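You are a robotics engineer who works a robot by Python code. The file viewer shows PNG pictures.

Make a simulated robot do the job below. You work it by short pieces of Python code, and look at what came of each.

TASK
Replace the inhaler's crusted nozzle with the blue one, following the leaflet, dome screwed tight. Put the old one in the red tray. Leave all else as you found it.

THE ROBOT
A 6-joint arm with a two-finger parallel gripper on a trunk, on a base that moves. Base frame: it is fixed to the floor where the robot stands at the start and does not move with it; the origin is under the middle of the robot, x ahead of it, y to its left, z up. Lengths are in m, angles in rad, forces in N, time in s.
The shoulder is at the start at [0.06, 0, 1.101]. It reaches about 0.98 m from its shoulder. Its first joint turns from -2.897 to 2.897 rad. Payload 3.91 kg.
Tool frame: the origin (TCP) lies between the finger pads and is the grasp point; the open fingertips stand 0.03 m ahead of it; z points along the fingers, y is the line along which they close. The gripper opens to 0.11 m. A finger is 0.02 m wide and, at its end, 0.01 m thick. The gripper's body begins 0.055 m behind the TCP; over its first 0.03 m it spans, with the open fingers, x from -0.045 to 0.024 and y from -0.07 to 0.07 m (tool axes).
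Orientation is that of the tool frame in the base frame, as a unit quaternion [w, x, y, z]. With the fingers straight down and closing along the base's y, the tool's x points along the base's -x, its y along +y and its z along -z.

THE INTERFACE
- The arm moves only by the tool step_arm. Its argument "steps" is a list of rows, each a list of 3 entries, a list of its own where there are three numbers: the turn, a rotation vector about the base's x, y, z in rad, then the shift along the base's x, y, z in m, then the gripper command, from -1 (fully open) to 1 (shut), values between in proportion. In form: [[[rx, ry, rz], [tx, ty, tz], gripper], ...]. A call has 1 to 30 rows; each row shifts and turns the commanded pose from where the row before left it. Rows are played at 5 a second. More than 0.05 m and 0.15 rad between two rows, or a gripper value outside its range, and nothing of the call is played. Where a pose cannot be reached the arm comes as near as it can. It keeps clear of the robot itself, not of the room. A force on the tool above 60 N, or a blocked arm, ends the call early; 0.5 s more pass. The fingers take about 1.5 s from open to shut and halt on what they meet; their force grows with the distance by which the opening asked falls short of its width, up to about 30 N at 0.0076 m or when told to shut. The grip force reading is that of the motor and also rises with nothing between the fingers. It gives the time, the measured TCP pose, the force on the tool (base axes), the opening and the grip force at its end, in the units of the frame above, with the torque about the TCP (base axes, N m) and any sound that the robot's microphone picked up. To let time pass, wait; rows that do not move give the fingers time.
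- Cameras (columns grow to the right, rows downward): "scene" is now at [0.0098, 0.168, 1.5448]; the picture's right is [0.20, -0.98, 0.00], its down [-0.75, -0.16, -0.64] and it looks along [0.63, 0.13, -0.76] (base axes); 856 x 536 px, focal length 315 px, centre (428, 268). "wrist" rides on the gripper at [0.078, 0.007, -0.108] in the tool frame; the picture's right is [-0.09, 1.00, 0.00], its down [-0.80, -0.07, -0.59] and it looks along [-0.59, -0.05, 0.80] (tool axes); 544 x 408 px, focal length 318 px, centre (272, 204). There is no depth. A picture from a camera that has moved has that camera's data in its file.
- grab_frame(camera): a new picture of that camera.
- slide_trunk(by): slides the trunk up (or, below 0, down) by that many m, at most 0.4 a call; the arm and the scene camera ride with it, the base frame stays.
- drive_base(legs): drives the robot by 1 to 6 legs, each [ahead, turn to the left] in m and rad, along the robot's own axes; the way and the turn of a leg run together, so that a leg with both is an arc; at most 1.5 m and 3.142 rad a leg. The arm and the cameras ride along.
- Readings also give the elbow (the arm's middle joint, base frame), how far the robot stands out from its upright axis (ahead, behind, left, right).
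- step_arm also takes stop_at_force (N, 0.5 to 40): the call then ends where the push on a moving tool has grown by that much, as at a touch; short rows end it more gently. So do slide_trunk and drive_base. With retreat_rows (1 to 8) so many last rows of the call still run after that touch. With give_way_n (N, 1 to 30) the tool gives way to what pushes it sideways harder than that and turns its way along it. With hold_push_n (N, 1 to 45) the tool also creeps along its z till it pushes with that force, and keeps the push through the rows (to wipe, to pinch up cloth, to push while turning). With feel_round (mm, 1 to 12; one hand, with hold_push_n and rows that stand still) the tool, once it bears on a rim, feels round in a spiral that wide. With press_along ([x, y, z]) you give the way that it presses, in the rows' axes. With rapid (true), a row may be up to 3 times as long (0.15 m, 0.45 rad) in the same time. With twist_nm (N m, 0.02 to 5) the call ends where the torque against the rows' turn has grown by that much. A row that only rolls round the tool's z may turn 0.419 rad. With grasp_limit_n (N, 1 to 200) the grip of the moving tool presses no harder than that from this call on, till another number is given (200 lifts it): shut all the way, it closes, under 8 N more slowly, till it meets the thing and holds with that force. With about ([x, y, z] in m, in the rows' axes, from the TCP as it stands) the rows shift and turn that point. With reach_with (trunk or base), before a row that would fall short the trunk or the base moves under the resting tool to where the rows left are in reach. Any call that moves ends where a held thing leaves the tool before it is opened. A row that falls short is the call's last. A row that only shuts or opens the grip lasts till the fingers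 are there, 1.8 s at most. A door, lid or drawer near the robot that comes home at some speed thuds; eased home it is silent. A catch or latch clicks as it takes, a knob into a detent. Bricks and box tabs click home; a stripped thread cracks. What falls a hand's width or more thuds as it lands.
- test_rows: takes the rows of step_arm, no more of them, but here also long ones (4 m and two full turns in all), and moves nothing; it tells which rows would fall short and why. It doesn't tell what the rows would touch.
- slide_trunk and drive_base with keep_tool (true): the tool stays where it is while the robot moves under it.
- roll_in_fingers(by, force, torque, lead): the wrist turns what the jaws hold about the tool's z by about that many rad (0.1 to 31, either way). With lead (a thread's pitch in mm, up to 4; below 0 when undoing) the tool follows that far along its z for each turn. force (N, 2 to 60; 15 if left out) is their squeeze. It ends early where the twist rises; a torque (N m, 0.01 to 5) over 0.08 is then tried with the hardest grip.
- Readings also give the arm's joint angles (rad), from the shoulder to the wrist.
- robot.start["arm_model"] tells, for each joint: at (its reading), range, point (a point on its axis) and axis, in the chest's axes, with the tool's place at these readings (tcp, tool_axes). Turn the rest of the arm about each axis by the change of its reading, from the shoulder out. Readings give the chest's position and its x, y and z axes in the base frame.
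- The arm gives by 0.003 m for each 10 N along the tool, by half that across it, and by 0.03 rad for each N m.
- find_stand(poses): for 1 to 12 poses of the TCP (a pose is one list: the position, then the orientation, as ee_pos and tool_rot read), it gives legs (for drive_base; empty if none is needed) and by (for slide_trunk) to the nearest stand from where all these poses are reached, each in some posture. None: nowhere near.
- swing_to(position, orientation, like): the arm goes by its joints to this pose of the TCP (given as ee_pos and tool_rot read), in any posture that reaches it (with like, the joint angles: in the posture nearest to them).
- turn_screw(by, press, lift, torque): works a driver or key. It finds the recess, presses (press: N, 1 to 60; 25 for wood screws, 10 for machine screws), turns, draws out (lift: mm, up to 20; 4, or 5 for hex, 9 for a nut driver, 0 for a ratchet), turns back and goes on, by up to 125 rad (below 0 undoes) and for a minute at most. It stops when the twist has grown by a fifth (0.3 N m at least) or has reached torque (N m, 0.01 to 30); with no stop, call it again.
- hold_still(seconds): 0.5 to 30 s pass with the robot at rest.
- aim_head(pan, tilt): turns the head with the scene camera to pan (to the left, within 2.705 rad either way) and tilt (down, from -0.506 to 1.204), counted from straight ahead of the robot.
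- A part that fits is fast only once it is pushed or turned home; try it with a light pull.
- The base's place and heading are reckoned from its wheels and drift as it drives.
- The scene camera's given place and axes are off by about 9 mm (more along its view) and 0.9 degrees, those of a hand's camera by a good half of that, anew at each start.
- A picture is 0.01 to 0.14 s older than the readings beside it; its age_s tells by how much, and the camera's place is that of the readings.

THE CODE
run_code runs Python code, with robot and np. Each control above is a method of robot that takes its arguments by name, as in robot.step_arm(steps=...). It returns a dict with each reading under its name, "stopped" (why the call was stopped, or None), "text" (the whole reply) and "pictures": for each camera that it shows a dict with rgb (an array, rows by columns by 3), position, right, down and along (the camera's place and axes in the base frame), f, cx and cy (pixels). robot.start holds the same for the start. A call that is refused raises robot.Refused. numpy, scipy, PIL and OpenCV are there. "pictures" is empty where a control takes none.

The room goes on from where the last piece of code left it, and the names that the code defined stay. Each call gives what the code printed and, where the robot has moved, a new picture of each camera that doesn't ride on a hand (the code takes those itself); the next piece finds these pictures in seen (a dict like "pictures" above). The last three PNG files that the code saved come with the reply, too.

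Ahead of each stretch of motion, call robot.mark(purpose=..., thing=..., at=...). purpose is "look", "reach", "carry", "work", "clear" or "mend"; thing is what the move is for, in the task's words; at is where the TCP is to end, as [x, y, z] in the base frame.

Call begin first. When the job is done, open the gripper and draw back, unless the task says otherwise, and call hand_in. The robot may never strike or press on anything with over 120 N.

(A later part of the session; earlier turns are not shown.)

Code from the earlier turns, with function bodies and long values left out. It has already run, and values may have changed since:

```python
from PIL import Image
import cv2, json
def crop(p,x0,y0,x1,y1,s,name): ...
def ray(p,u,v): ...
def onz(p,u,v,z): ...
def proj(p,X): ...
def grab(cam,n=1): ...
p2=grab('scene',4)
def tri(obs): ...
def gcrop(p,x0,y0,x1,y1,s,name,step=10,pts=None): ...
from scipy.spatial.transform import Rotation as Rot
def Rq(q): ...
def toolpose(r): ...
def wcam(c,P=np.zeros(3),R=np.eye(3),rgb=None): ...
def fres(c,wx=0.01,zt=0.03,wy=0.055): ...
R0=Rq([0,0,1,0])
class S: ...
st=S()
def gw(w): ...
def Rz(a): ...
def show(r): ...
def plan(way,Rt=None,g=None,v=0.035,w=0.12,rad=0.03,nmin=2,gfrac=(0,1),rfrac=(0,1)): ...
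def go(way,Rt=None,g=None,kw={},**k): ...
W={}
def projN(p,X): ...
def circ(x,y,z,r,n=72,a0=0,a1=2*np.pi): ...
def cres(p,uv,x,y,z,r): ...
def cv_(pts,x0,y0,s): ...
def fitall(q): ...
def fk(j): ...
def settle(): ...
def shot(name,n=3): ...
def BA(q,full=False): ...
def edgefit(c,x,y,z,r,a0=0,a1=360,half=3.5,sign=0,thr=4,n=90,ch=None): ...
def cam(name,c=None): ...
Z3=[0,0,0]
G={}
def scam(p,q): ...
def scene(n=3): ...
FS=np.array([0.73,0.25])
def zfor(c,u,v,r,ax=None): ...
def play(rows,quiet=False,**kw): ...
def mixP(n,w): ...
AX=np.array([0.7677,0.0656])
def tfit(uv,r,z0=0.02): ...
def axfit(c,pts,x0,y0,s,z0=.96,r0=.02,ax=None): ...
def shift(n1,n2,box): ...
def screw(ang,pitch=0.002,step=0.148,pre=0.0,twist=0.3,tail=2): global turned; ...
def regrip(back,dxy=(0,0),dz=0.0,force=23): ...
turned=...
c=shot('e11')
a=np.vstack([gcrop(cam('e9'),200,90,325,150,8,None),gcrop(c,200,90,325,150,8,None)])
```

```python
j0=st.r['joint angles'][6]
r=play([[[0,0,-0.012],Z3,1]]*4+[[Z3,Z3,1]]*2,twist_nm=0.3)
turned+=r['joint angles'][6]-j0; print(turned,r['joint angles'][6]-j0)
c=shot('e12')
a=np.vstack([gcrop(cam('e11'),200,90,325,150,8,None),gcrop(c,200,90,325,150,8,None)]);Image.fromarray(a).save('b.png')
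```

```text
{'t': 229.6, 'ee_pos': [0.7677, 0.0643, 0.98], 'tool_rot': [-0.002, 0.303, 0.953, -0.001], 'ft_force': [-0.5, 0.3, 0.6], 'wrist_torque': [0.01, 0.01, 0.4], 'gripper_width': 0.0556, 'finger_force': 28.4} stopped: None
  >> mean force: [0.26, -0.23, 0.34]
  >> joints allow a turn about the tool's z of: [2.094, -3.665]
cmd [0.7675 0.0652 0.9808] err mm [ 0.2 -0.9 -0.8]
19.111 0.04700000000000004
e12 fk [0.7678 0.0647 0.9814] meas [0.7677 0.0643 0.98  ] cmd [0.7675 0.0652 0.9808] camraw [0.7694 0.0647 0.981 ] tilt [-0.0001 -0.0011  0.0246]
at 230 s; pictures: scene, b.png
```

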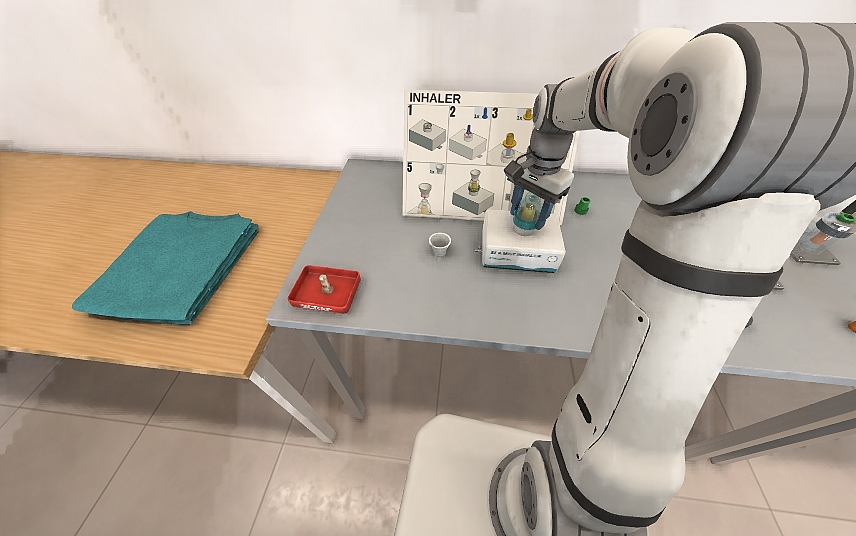

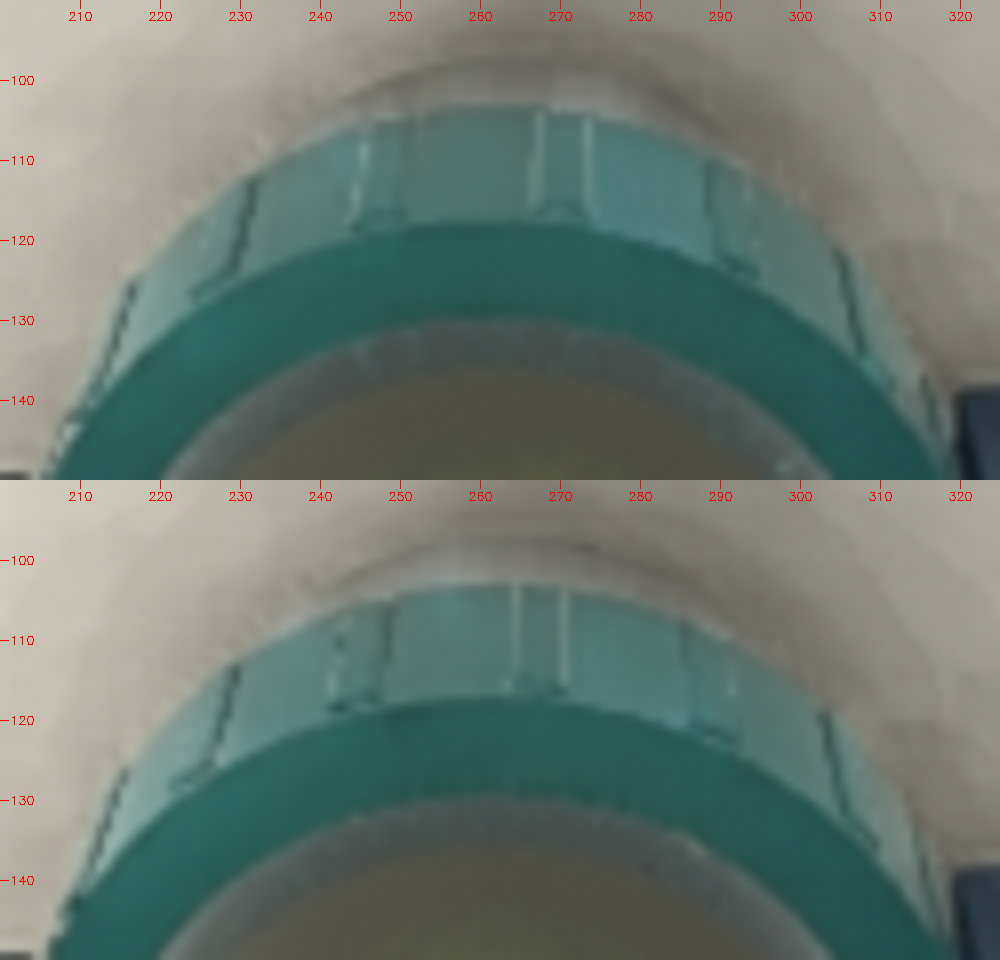

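```python
robot.mark(purpose='clear',thing='dome',at=[0.768,0.066,1.055])
r=play([[Z3,Z3,gw(0.075)]],quiet=True)
c=shot('e13')
st.R=Rot.from_rotvec([0,0,Rot.from_matrix(W['e13']['R']@st.R.T).as_rotvec()[2]]).as_matrix()@st.R
go([[*AX,1.05]],v=0.025)
c=shot('e14')
a=np.hstack([gcrop(cam('d1'),205,55,325,190,4.2,None),gcrop(c,205,55,325,190,4.2,None)]);Image.fromarray(a).save('a.png')
robot.mark(purpose='reach',thing='mouthpiece',at=list(G['funnel_table']))
go([[0.763,0.085,1.066],[0.745,0.17,1.06],[*FS,0.99],[*FS,0.8917]],Rt=R0,rad=0.05,rfrac=(0,0.7))
c=shot('f4')
a=np.hstack([gcrop(cam('f3'),190,110,335,245,3.6,None),gcrop(c,190,110,335,245,3.6,None)]);Image.fromarray(a).save('b.png')
print(shift('f3','f4',(198,115,328,240)))
```

```text
e13 fk [0.7676 0.0647 0.9821] meas [0.7685 0.064  0.9814] cmd [0.7675 0.0652 0.9808] camraw [0.7694 0.0655 0.982 ] tilt [-0.0005  0.0009  0.0066]
{'t': 231.9, 'ee_pos': [0.7673, 0.0653, 1.05], 'tool_rot': [-0.002, 0.313, 0.95, -0.002], 'ft_force': [-0.6, -0.9, 0.3], 'wrist_torque': [0.02, -0.04, 0.02], 'gripper_width': 0.0755, 'finger_force': 0.1} stopped: None
  >> joints allow a turn about the tool's z of: [2.094, -3.665]
cmd [0.7677 0.0656 1.05  ] err mm [-0.4 -0.3  0. ]
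e14 fk [0.7668 0.0656 1.05  ] meas [0.7673 0.0653 1.05  ] cmd [0.7677 0.0656 1.05  ] camraw [0.7683 0.0658 1.0493] tilt [-0.0005  0.0009 -0.001 ]
{'t': 234.8, 'ee_pos': [0.7295, 0.25, 0.8917], 'tool_rot': [0.001, 0.0, 1.0, -0.002], 'ft_force': [0.4, 0.2, -0.4], 'wrist_torque': [-0.02, -0.01, -0.01], 'gripper_width': 0.0755, 'finger_force': 0.1} stopped: None
  >> joints allow a turn about the tool's z of: [2.443, -3.491]
cmd [0.73   0.25   0.8917] err mm [-0.5  0.   0. ]
f4 fk [0.7292 0.2499 0.8913] meas [0.7295 0.25   0.8917] cmd [0.73   0.25   0.8917] camraw [0.73   0.2503 0.8925] tilt [-0.0037  0.0018  0.0009]
(array([-2.25, -1.01], dtype=float32), 0.994)
at 235 s; pictures: scene, a.png, b.png
```

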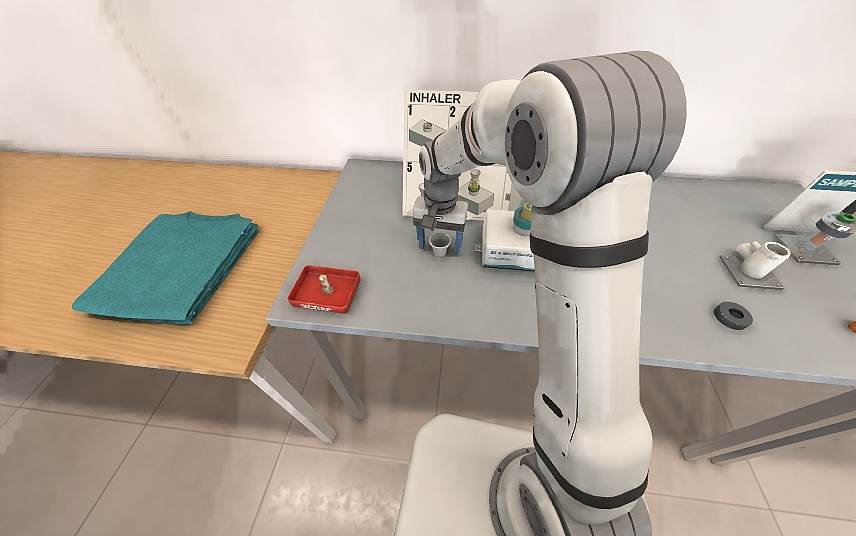

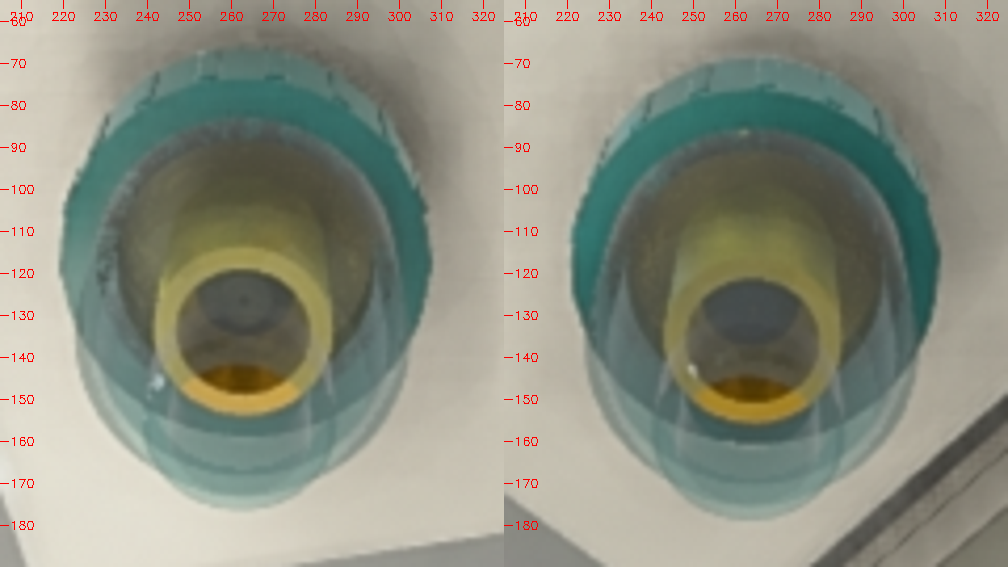

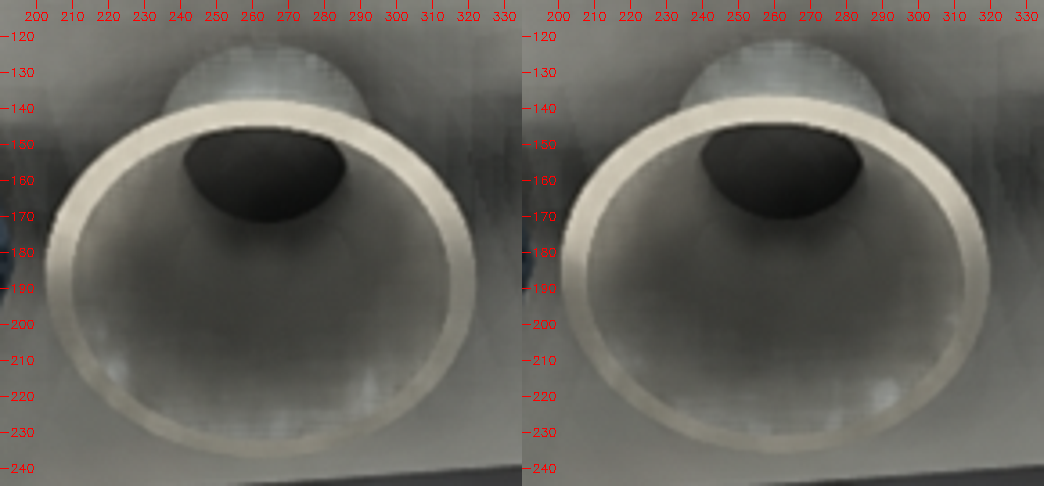

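```python
r=play([[Z3,[-0.0004,-0.001,0],gw(0.062)],[Z3,Z3,1]],grasp_limit_n=28)
st.P=np.array([0.73,0.25,0.8917])
robot.mark(purpose='carry',thing='mouthpiece',at=[0.768,0.066,1.047])
go([[*FS,1.02],[0.755,0.125,1.098],[*AX,1.098],[*AX,1.083]],rad=0.05)
c=shot('f5')
a=np.hstack([gcrop(cam('a6'),190,45,335,245,3.6,None),gcrop(c,190,45,335,245,3.6,None)]);Image.fromarray(a).save('b.png')
print('dome',shift('a6','f5',(222,50,310,100)),'funnel',shift('a6','f5',(215,122,310,150)))
```

```text
{'t': 236.2, 'ee_pos': [0.7309, 0.2476, 0.8919], 'tool_rot': [0.0, 0.0, 1.0, -0.001], 'ft_force': [-0.1, 1.4, 1.0], 'wrist_torque': [0.02, -0.03, 0.02], 'gripper_width': 0.0502, 'finger_force': 29.8} stopped: None
  >> joints allow a turn about the tool's z of: [2.443, -3.491]
cmd [0.7296 0.249  0.8917] err mm [ 1.3 -1.4  0.2]
{'t': 239.3, 'ee_pos': [0.7673, 0.0634, 1.0824], 'tool_rot': [0.0, 0.0, 1.0, -0.002], 'ft_force': [0.2, -0.6, -0.5], 'wrist_torque': [0.0, 0.0, -0.04], 'gripper_width': 0.0502, 'finger_force': 29.4} stopped: None
  >> joints allow a turn about the tool's z of: [2.793, -3.142]
cmd [0.7677 0.0656 1.083 ] err mm [-0.4 -2.2 -0.6]
f5 fk [0.7665 0.064  1.0833] meas [0.7673 0.0634 1.0824] cmd [0.7677 0.0656 1.083 ] camraw [0.7677 0.0657 1.0837] tilt [-0.0032  0.002   0.0007]
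dome (array([0.74, 0.83], dtype=float32), 0.997) funnel (array([ 0.31, -1.33], dtype=float32), 0.897)
at 239 s; pictures: scene, b.png
```

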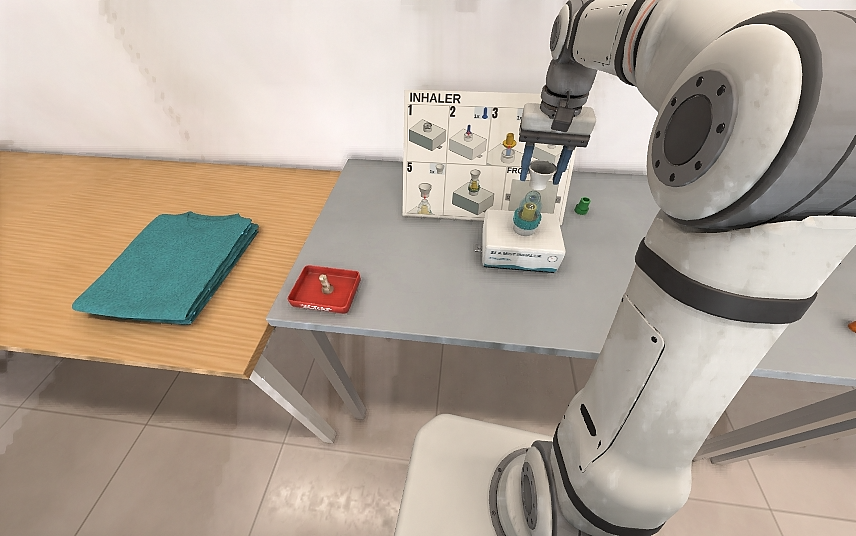

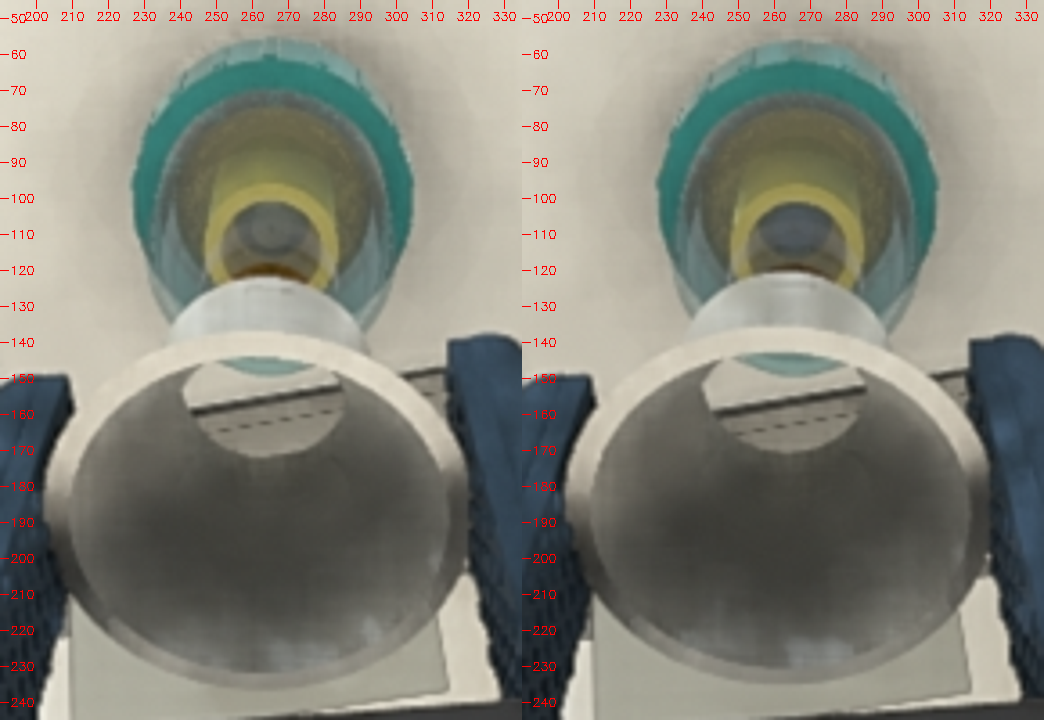

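```python
robot.mark(purpose='work',thing='mouthpiece',at=[0.7687,0.066,1.0475])
rows=[[Z3,[0.0005,0.00015,-0.004],1]]*2+[[Z3,[0,0,-0.004],1]]*2+[[Z3,[0,0,-0.002],1]]*11
r=play(rows,stop_at_force=8)
c=shot('f6')
a=np.hstack([gcrop(cam('a5'),190,55,335,245,3.6,None),gcrop(c,190,55,335,245,3.6,None)]);Image.fromarray(a).save('b.png')
```

```text
{'t': 242.6, 'ee_pos': [0.7685, 0.0645, 1.0478], 'tool_rot': [0.002, 0.0, 1.0, -0.001], 'ft_force': [0.6, 1.3, 5.5], 'wrist_torque': [0.06, 0.05, 0.0], 'gripper_width': 0.0502, 'finger_force': 29.9} stopped: None
  >> joints allow a turn about the tool's z of: [2.793, -3.142]
  >> heard: snap
cmd [0.7687 0.0659 1.045 ] err mm [-0.2 -1.4  2.8]
f6 fk [0.7683 0.0644 1.0469] meas [0.7685 0.0645 1.0478] cmd [0.7687 0.0659 1.045 ] camraw [0.7679 0.0657 1.048 ] tilt [-0.0018 -0.0009  0.0006]
at 243 s; pictures: scene, b.png
```

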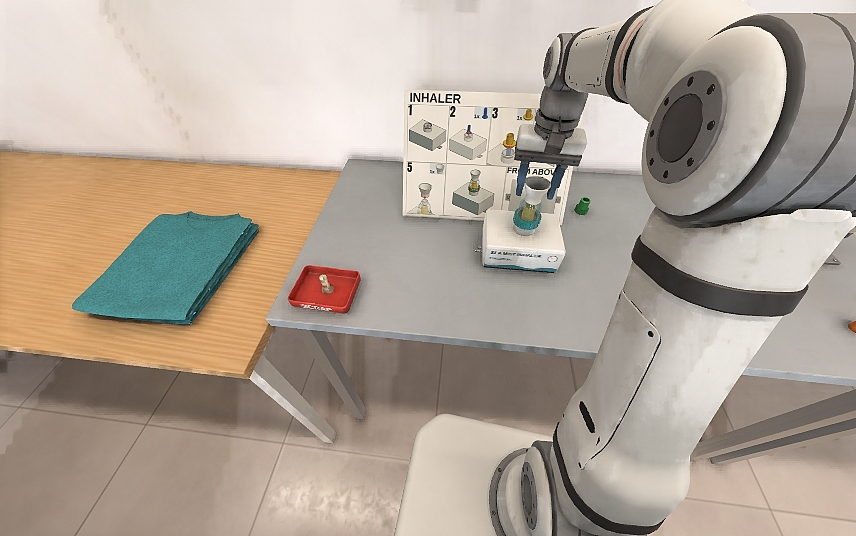

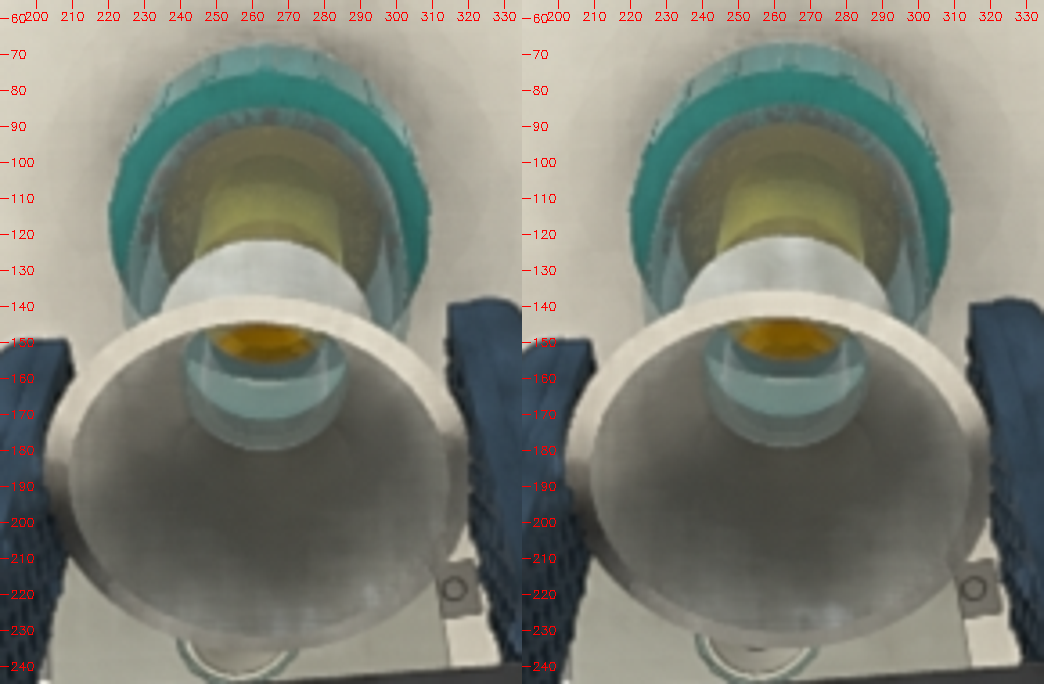

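```python
r=play([[Z3,[0,0,0.0013],1]]*2+[[Z3,Z3,1]]*3)
```

```text
{'t': 243.6, 'ee_pos': [0.7686, 0.0645, 1.0478], 'tool_rot': [0.001, 0.0, 1.0, -0.001], 'ft_force': [-0.4, 0.0, 0.4], 'wrist_torque': [0.04, -0.01, 0.0], 'gripper_width': 0.0502, 'finger_force': 29.2} stopped: None
  >> mean force: [-0.94, -0.25, 1.11]
  >> joints allow a turn about the tool's z of: [2.793, -3.142]
cmd [0.7687 0.0659 1.0476] err mm [-0.1 -1.4  0.2]
at 244 s; pictures: scene
```

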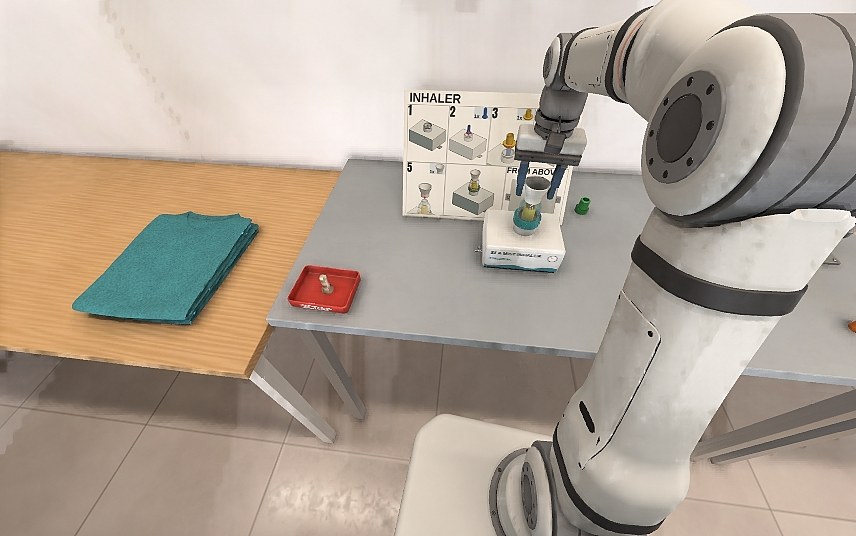

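```python
r=play([[Z3,[0,0,0.0013],1]]+[[Z3,Z3,1]]*4)
c=shot('f7')
print(shift('f6','f7',(222,60,310,118)))
```

```text
{'t': 244.7, 'ee_pos': [0.7687, 0.0645, 1.0478], 'tool_rot': [0.0, 0.0, 1.0, -0.001], 'ft_force': [-2.6, -0.4, -5.1], 'wrist_torque': [0.03, -0.03, -0.03], 'gripper_width': 0.0502, 'finger_force': 30.3} stopped: None
  >> mean force: [-1.36, -0.38, -4.5]
  >> joints allow a turn about the tool's z of: [2.793, -3.142]
cmd [0.7687 0.0659 1.0489] err mm [ 0.  -1.4 -1.1]
f7 fk [0.7682 0.0644 1.0476] meas [0.7687 0.0645 1.0478] cmd [0.7687 0.0659 1.0489] camraw [0.7681 0.0655 1.048 ] tilt [-0.0019  0.0001  0.0006]
(array([0.06, 0.22], dtype=float32), 0.991)
at 245 s; pictures: scene
```

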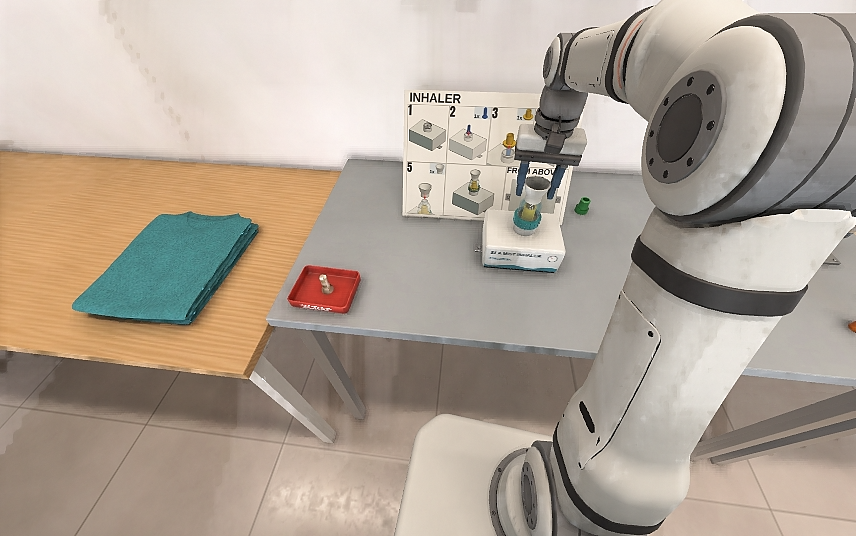

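```python
robot.mark(purpose='clear',thing='mouthpiece',at=[0.58,-0.10,1.13])
play([[Z3,[0,0,-0.001],gw(0.06)],[Z3,Z3,gw(0.08)]],quiet=True)
c=shot('g1')
go([[st.P[0],st.P[1],1.125],[0.58,-0.10,1.13]],g=-1,rad=0.035)
s9=scene(4)
a=np.hstack([gcrop(p2,470,160,600,285,4,None),gcrop(s9,470,160,600,285,4,None)]);Image.fromarray(a).save('a.png')
a=np.hstack([gcrop(cam('a4'),190,55,335,245,3.6,None),gcrop(c,190,55,335,245,3.6,None)]);Image.fromarray(a).save('b.png')
d=np.abs(cv2.GaussianBlur(s9['rgb'],(3,3),0).astype(int)-cv2.GaussianBlur(p2['rgb'],(3,3),0).astype(int)).max(2)
Image.fromarray(np.clip(d*3,0,255).astype(np.uint8)).save('c.png')
```

```text
g1 fk [0.7684 0.0644 1.0483] meas [0.7686 0.0641 1.0473] cmd [0.7687 0.0659 1.0479] camraw [0.7692 0.0648 1.0491] tilt [-0.0019  0.0001  0.0006]
{'t': 249.2, 'ee_pos': [0.58, -0.1015, 1.1308], 'tool_rot': [0.001, -0.003, 1.0, -0.001], 'ft_force': [0.0, 1.1, 0.1], 'wrist_torque': [0.02, 0.0, -0.03], 'gripper_width': 0.1101, 'finger_force': 0.2} stopped: None
  >> joints allow a turn about the tool's z of: [3.316, -2.618]
cmd [ 0.58 -0.1   1.13] err mm [ 0.  -1.5  0.8]
at 249 s; pictures: scene, a.png, b.png, c.png
```

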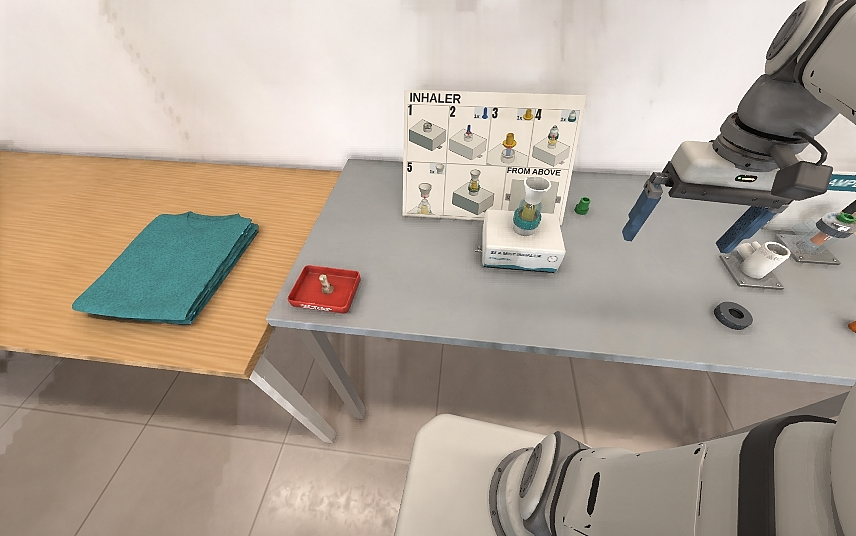

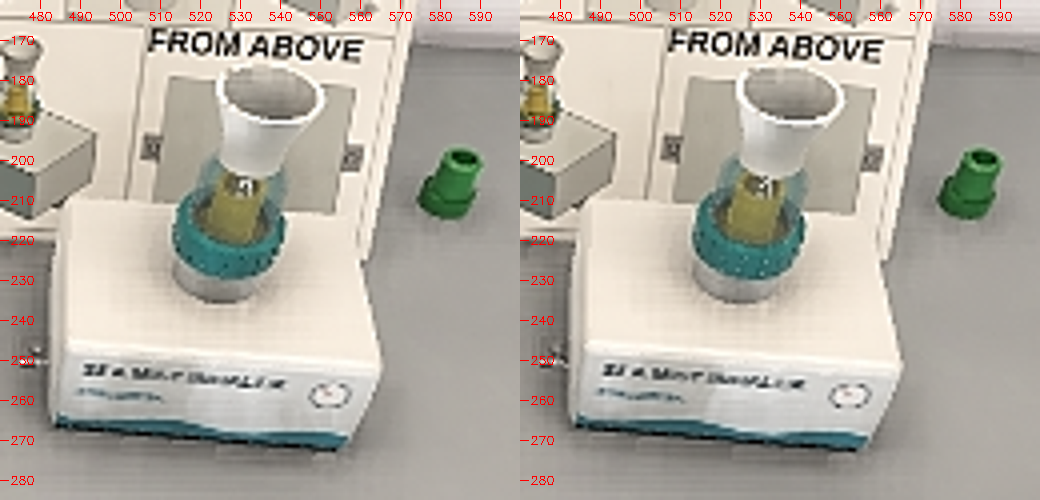

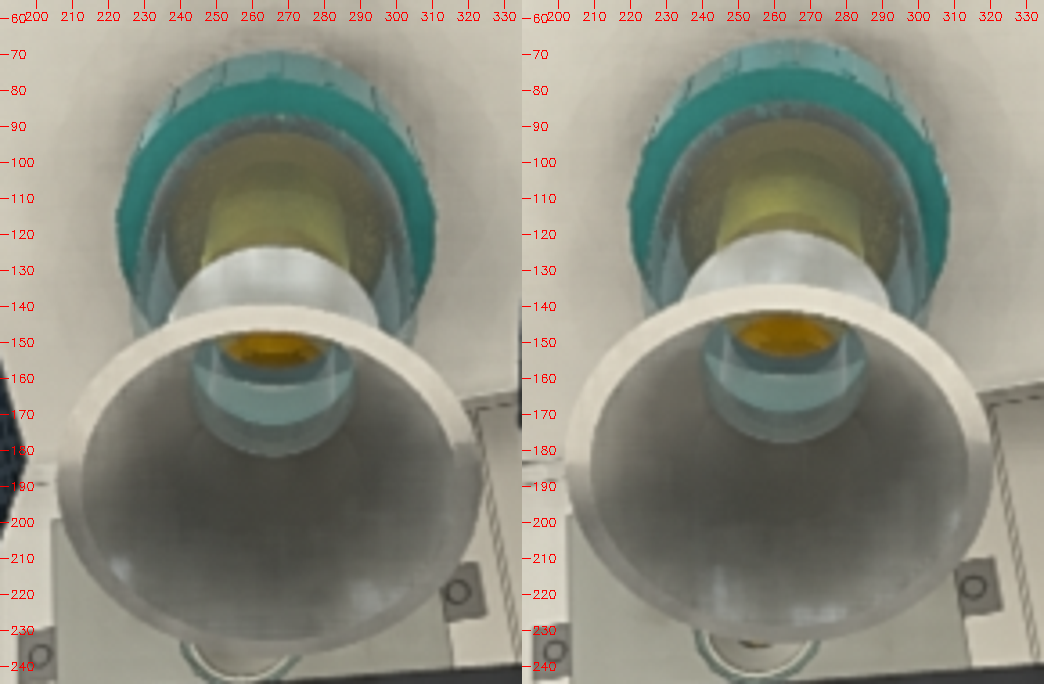

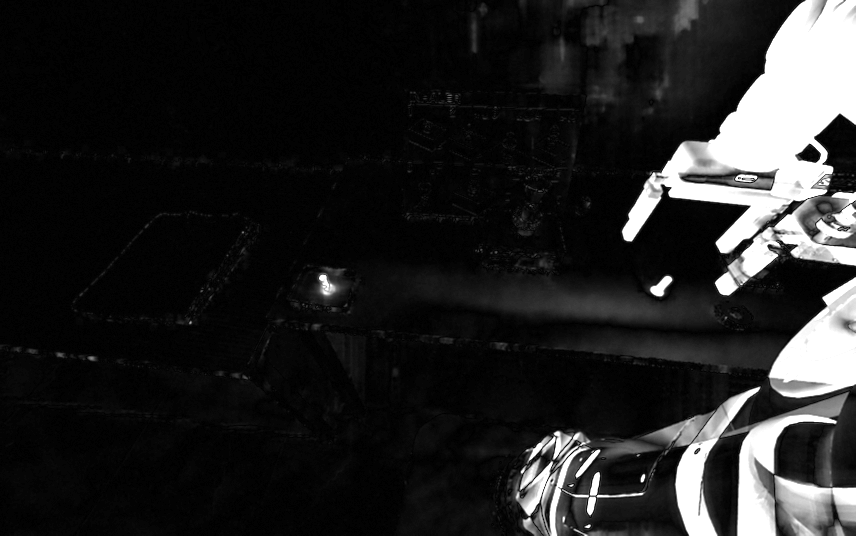

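Request:
hand_in()

```text
Handed in.
```

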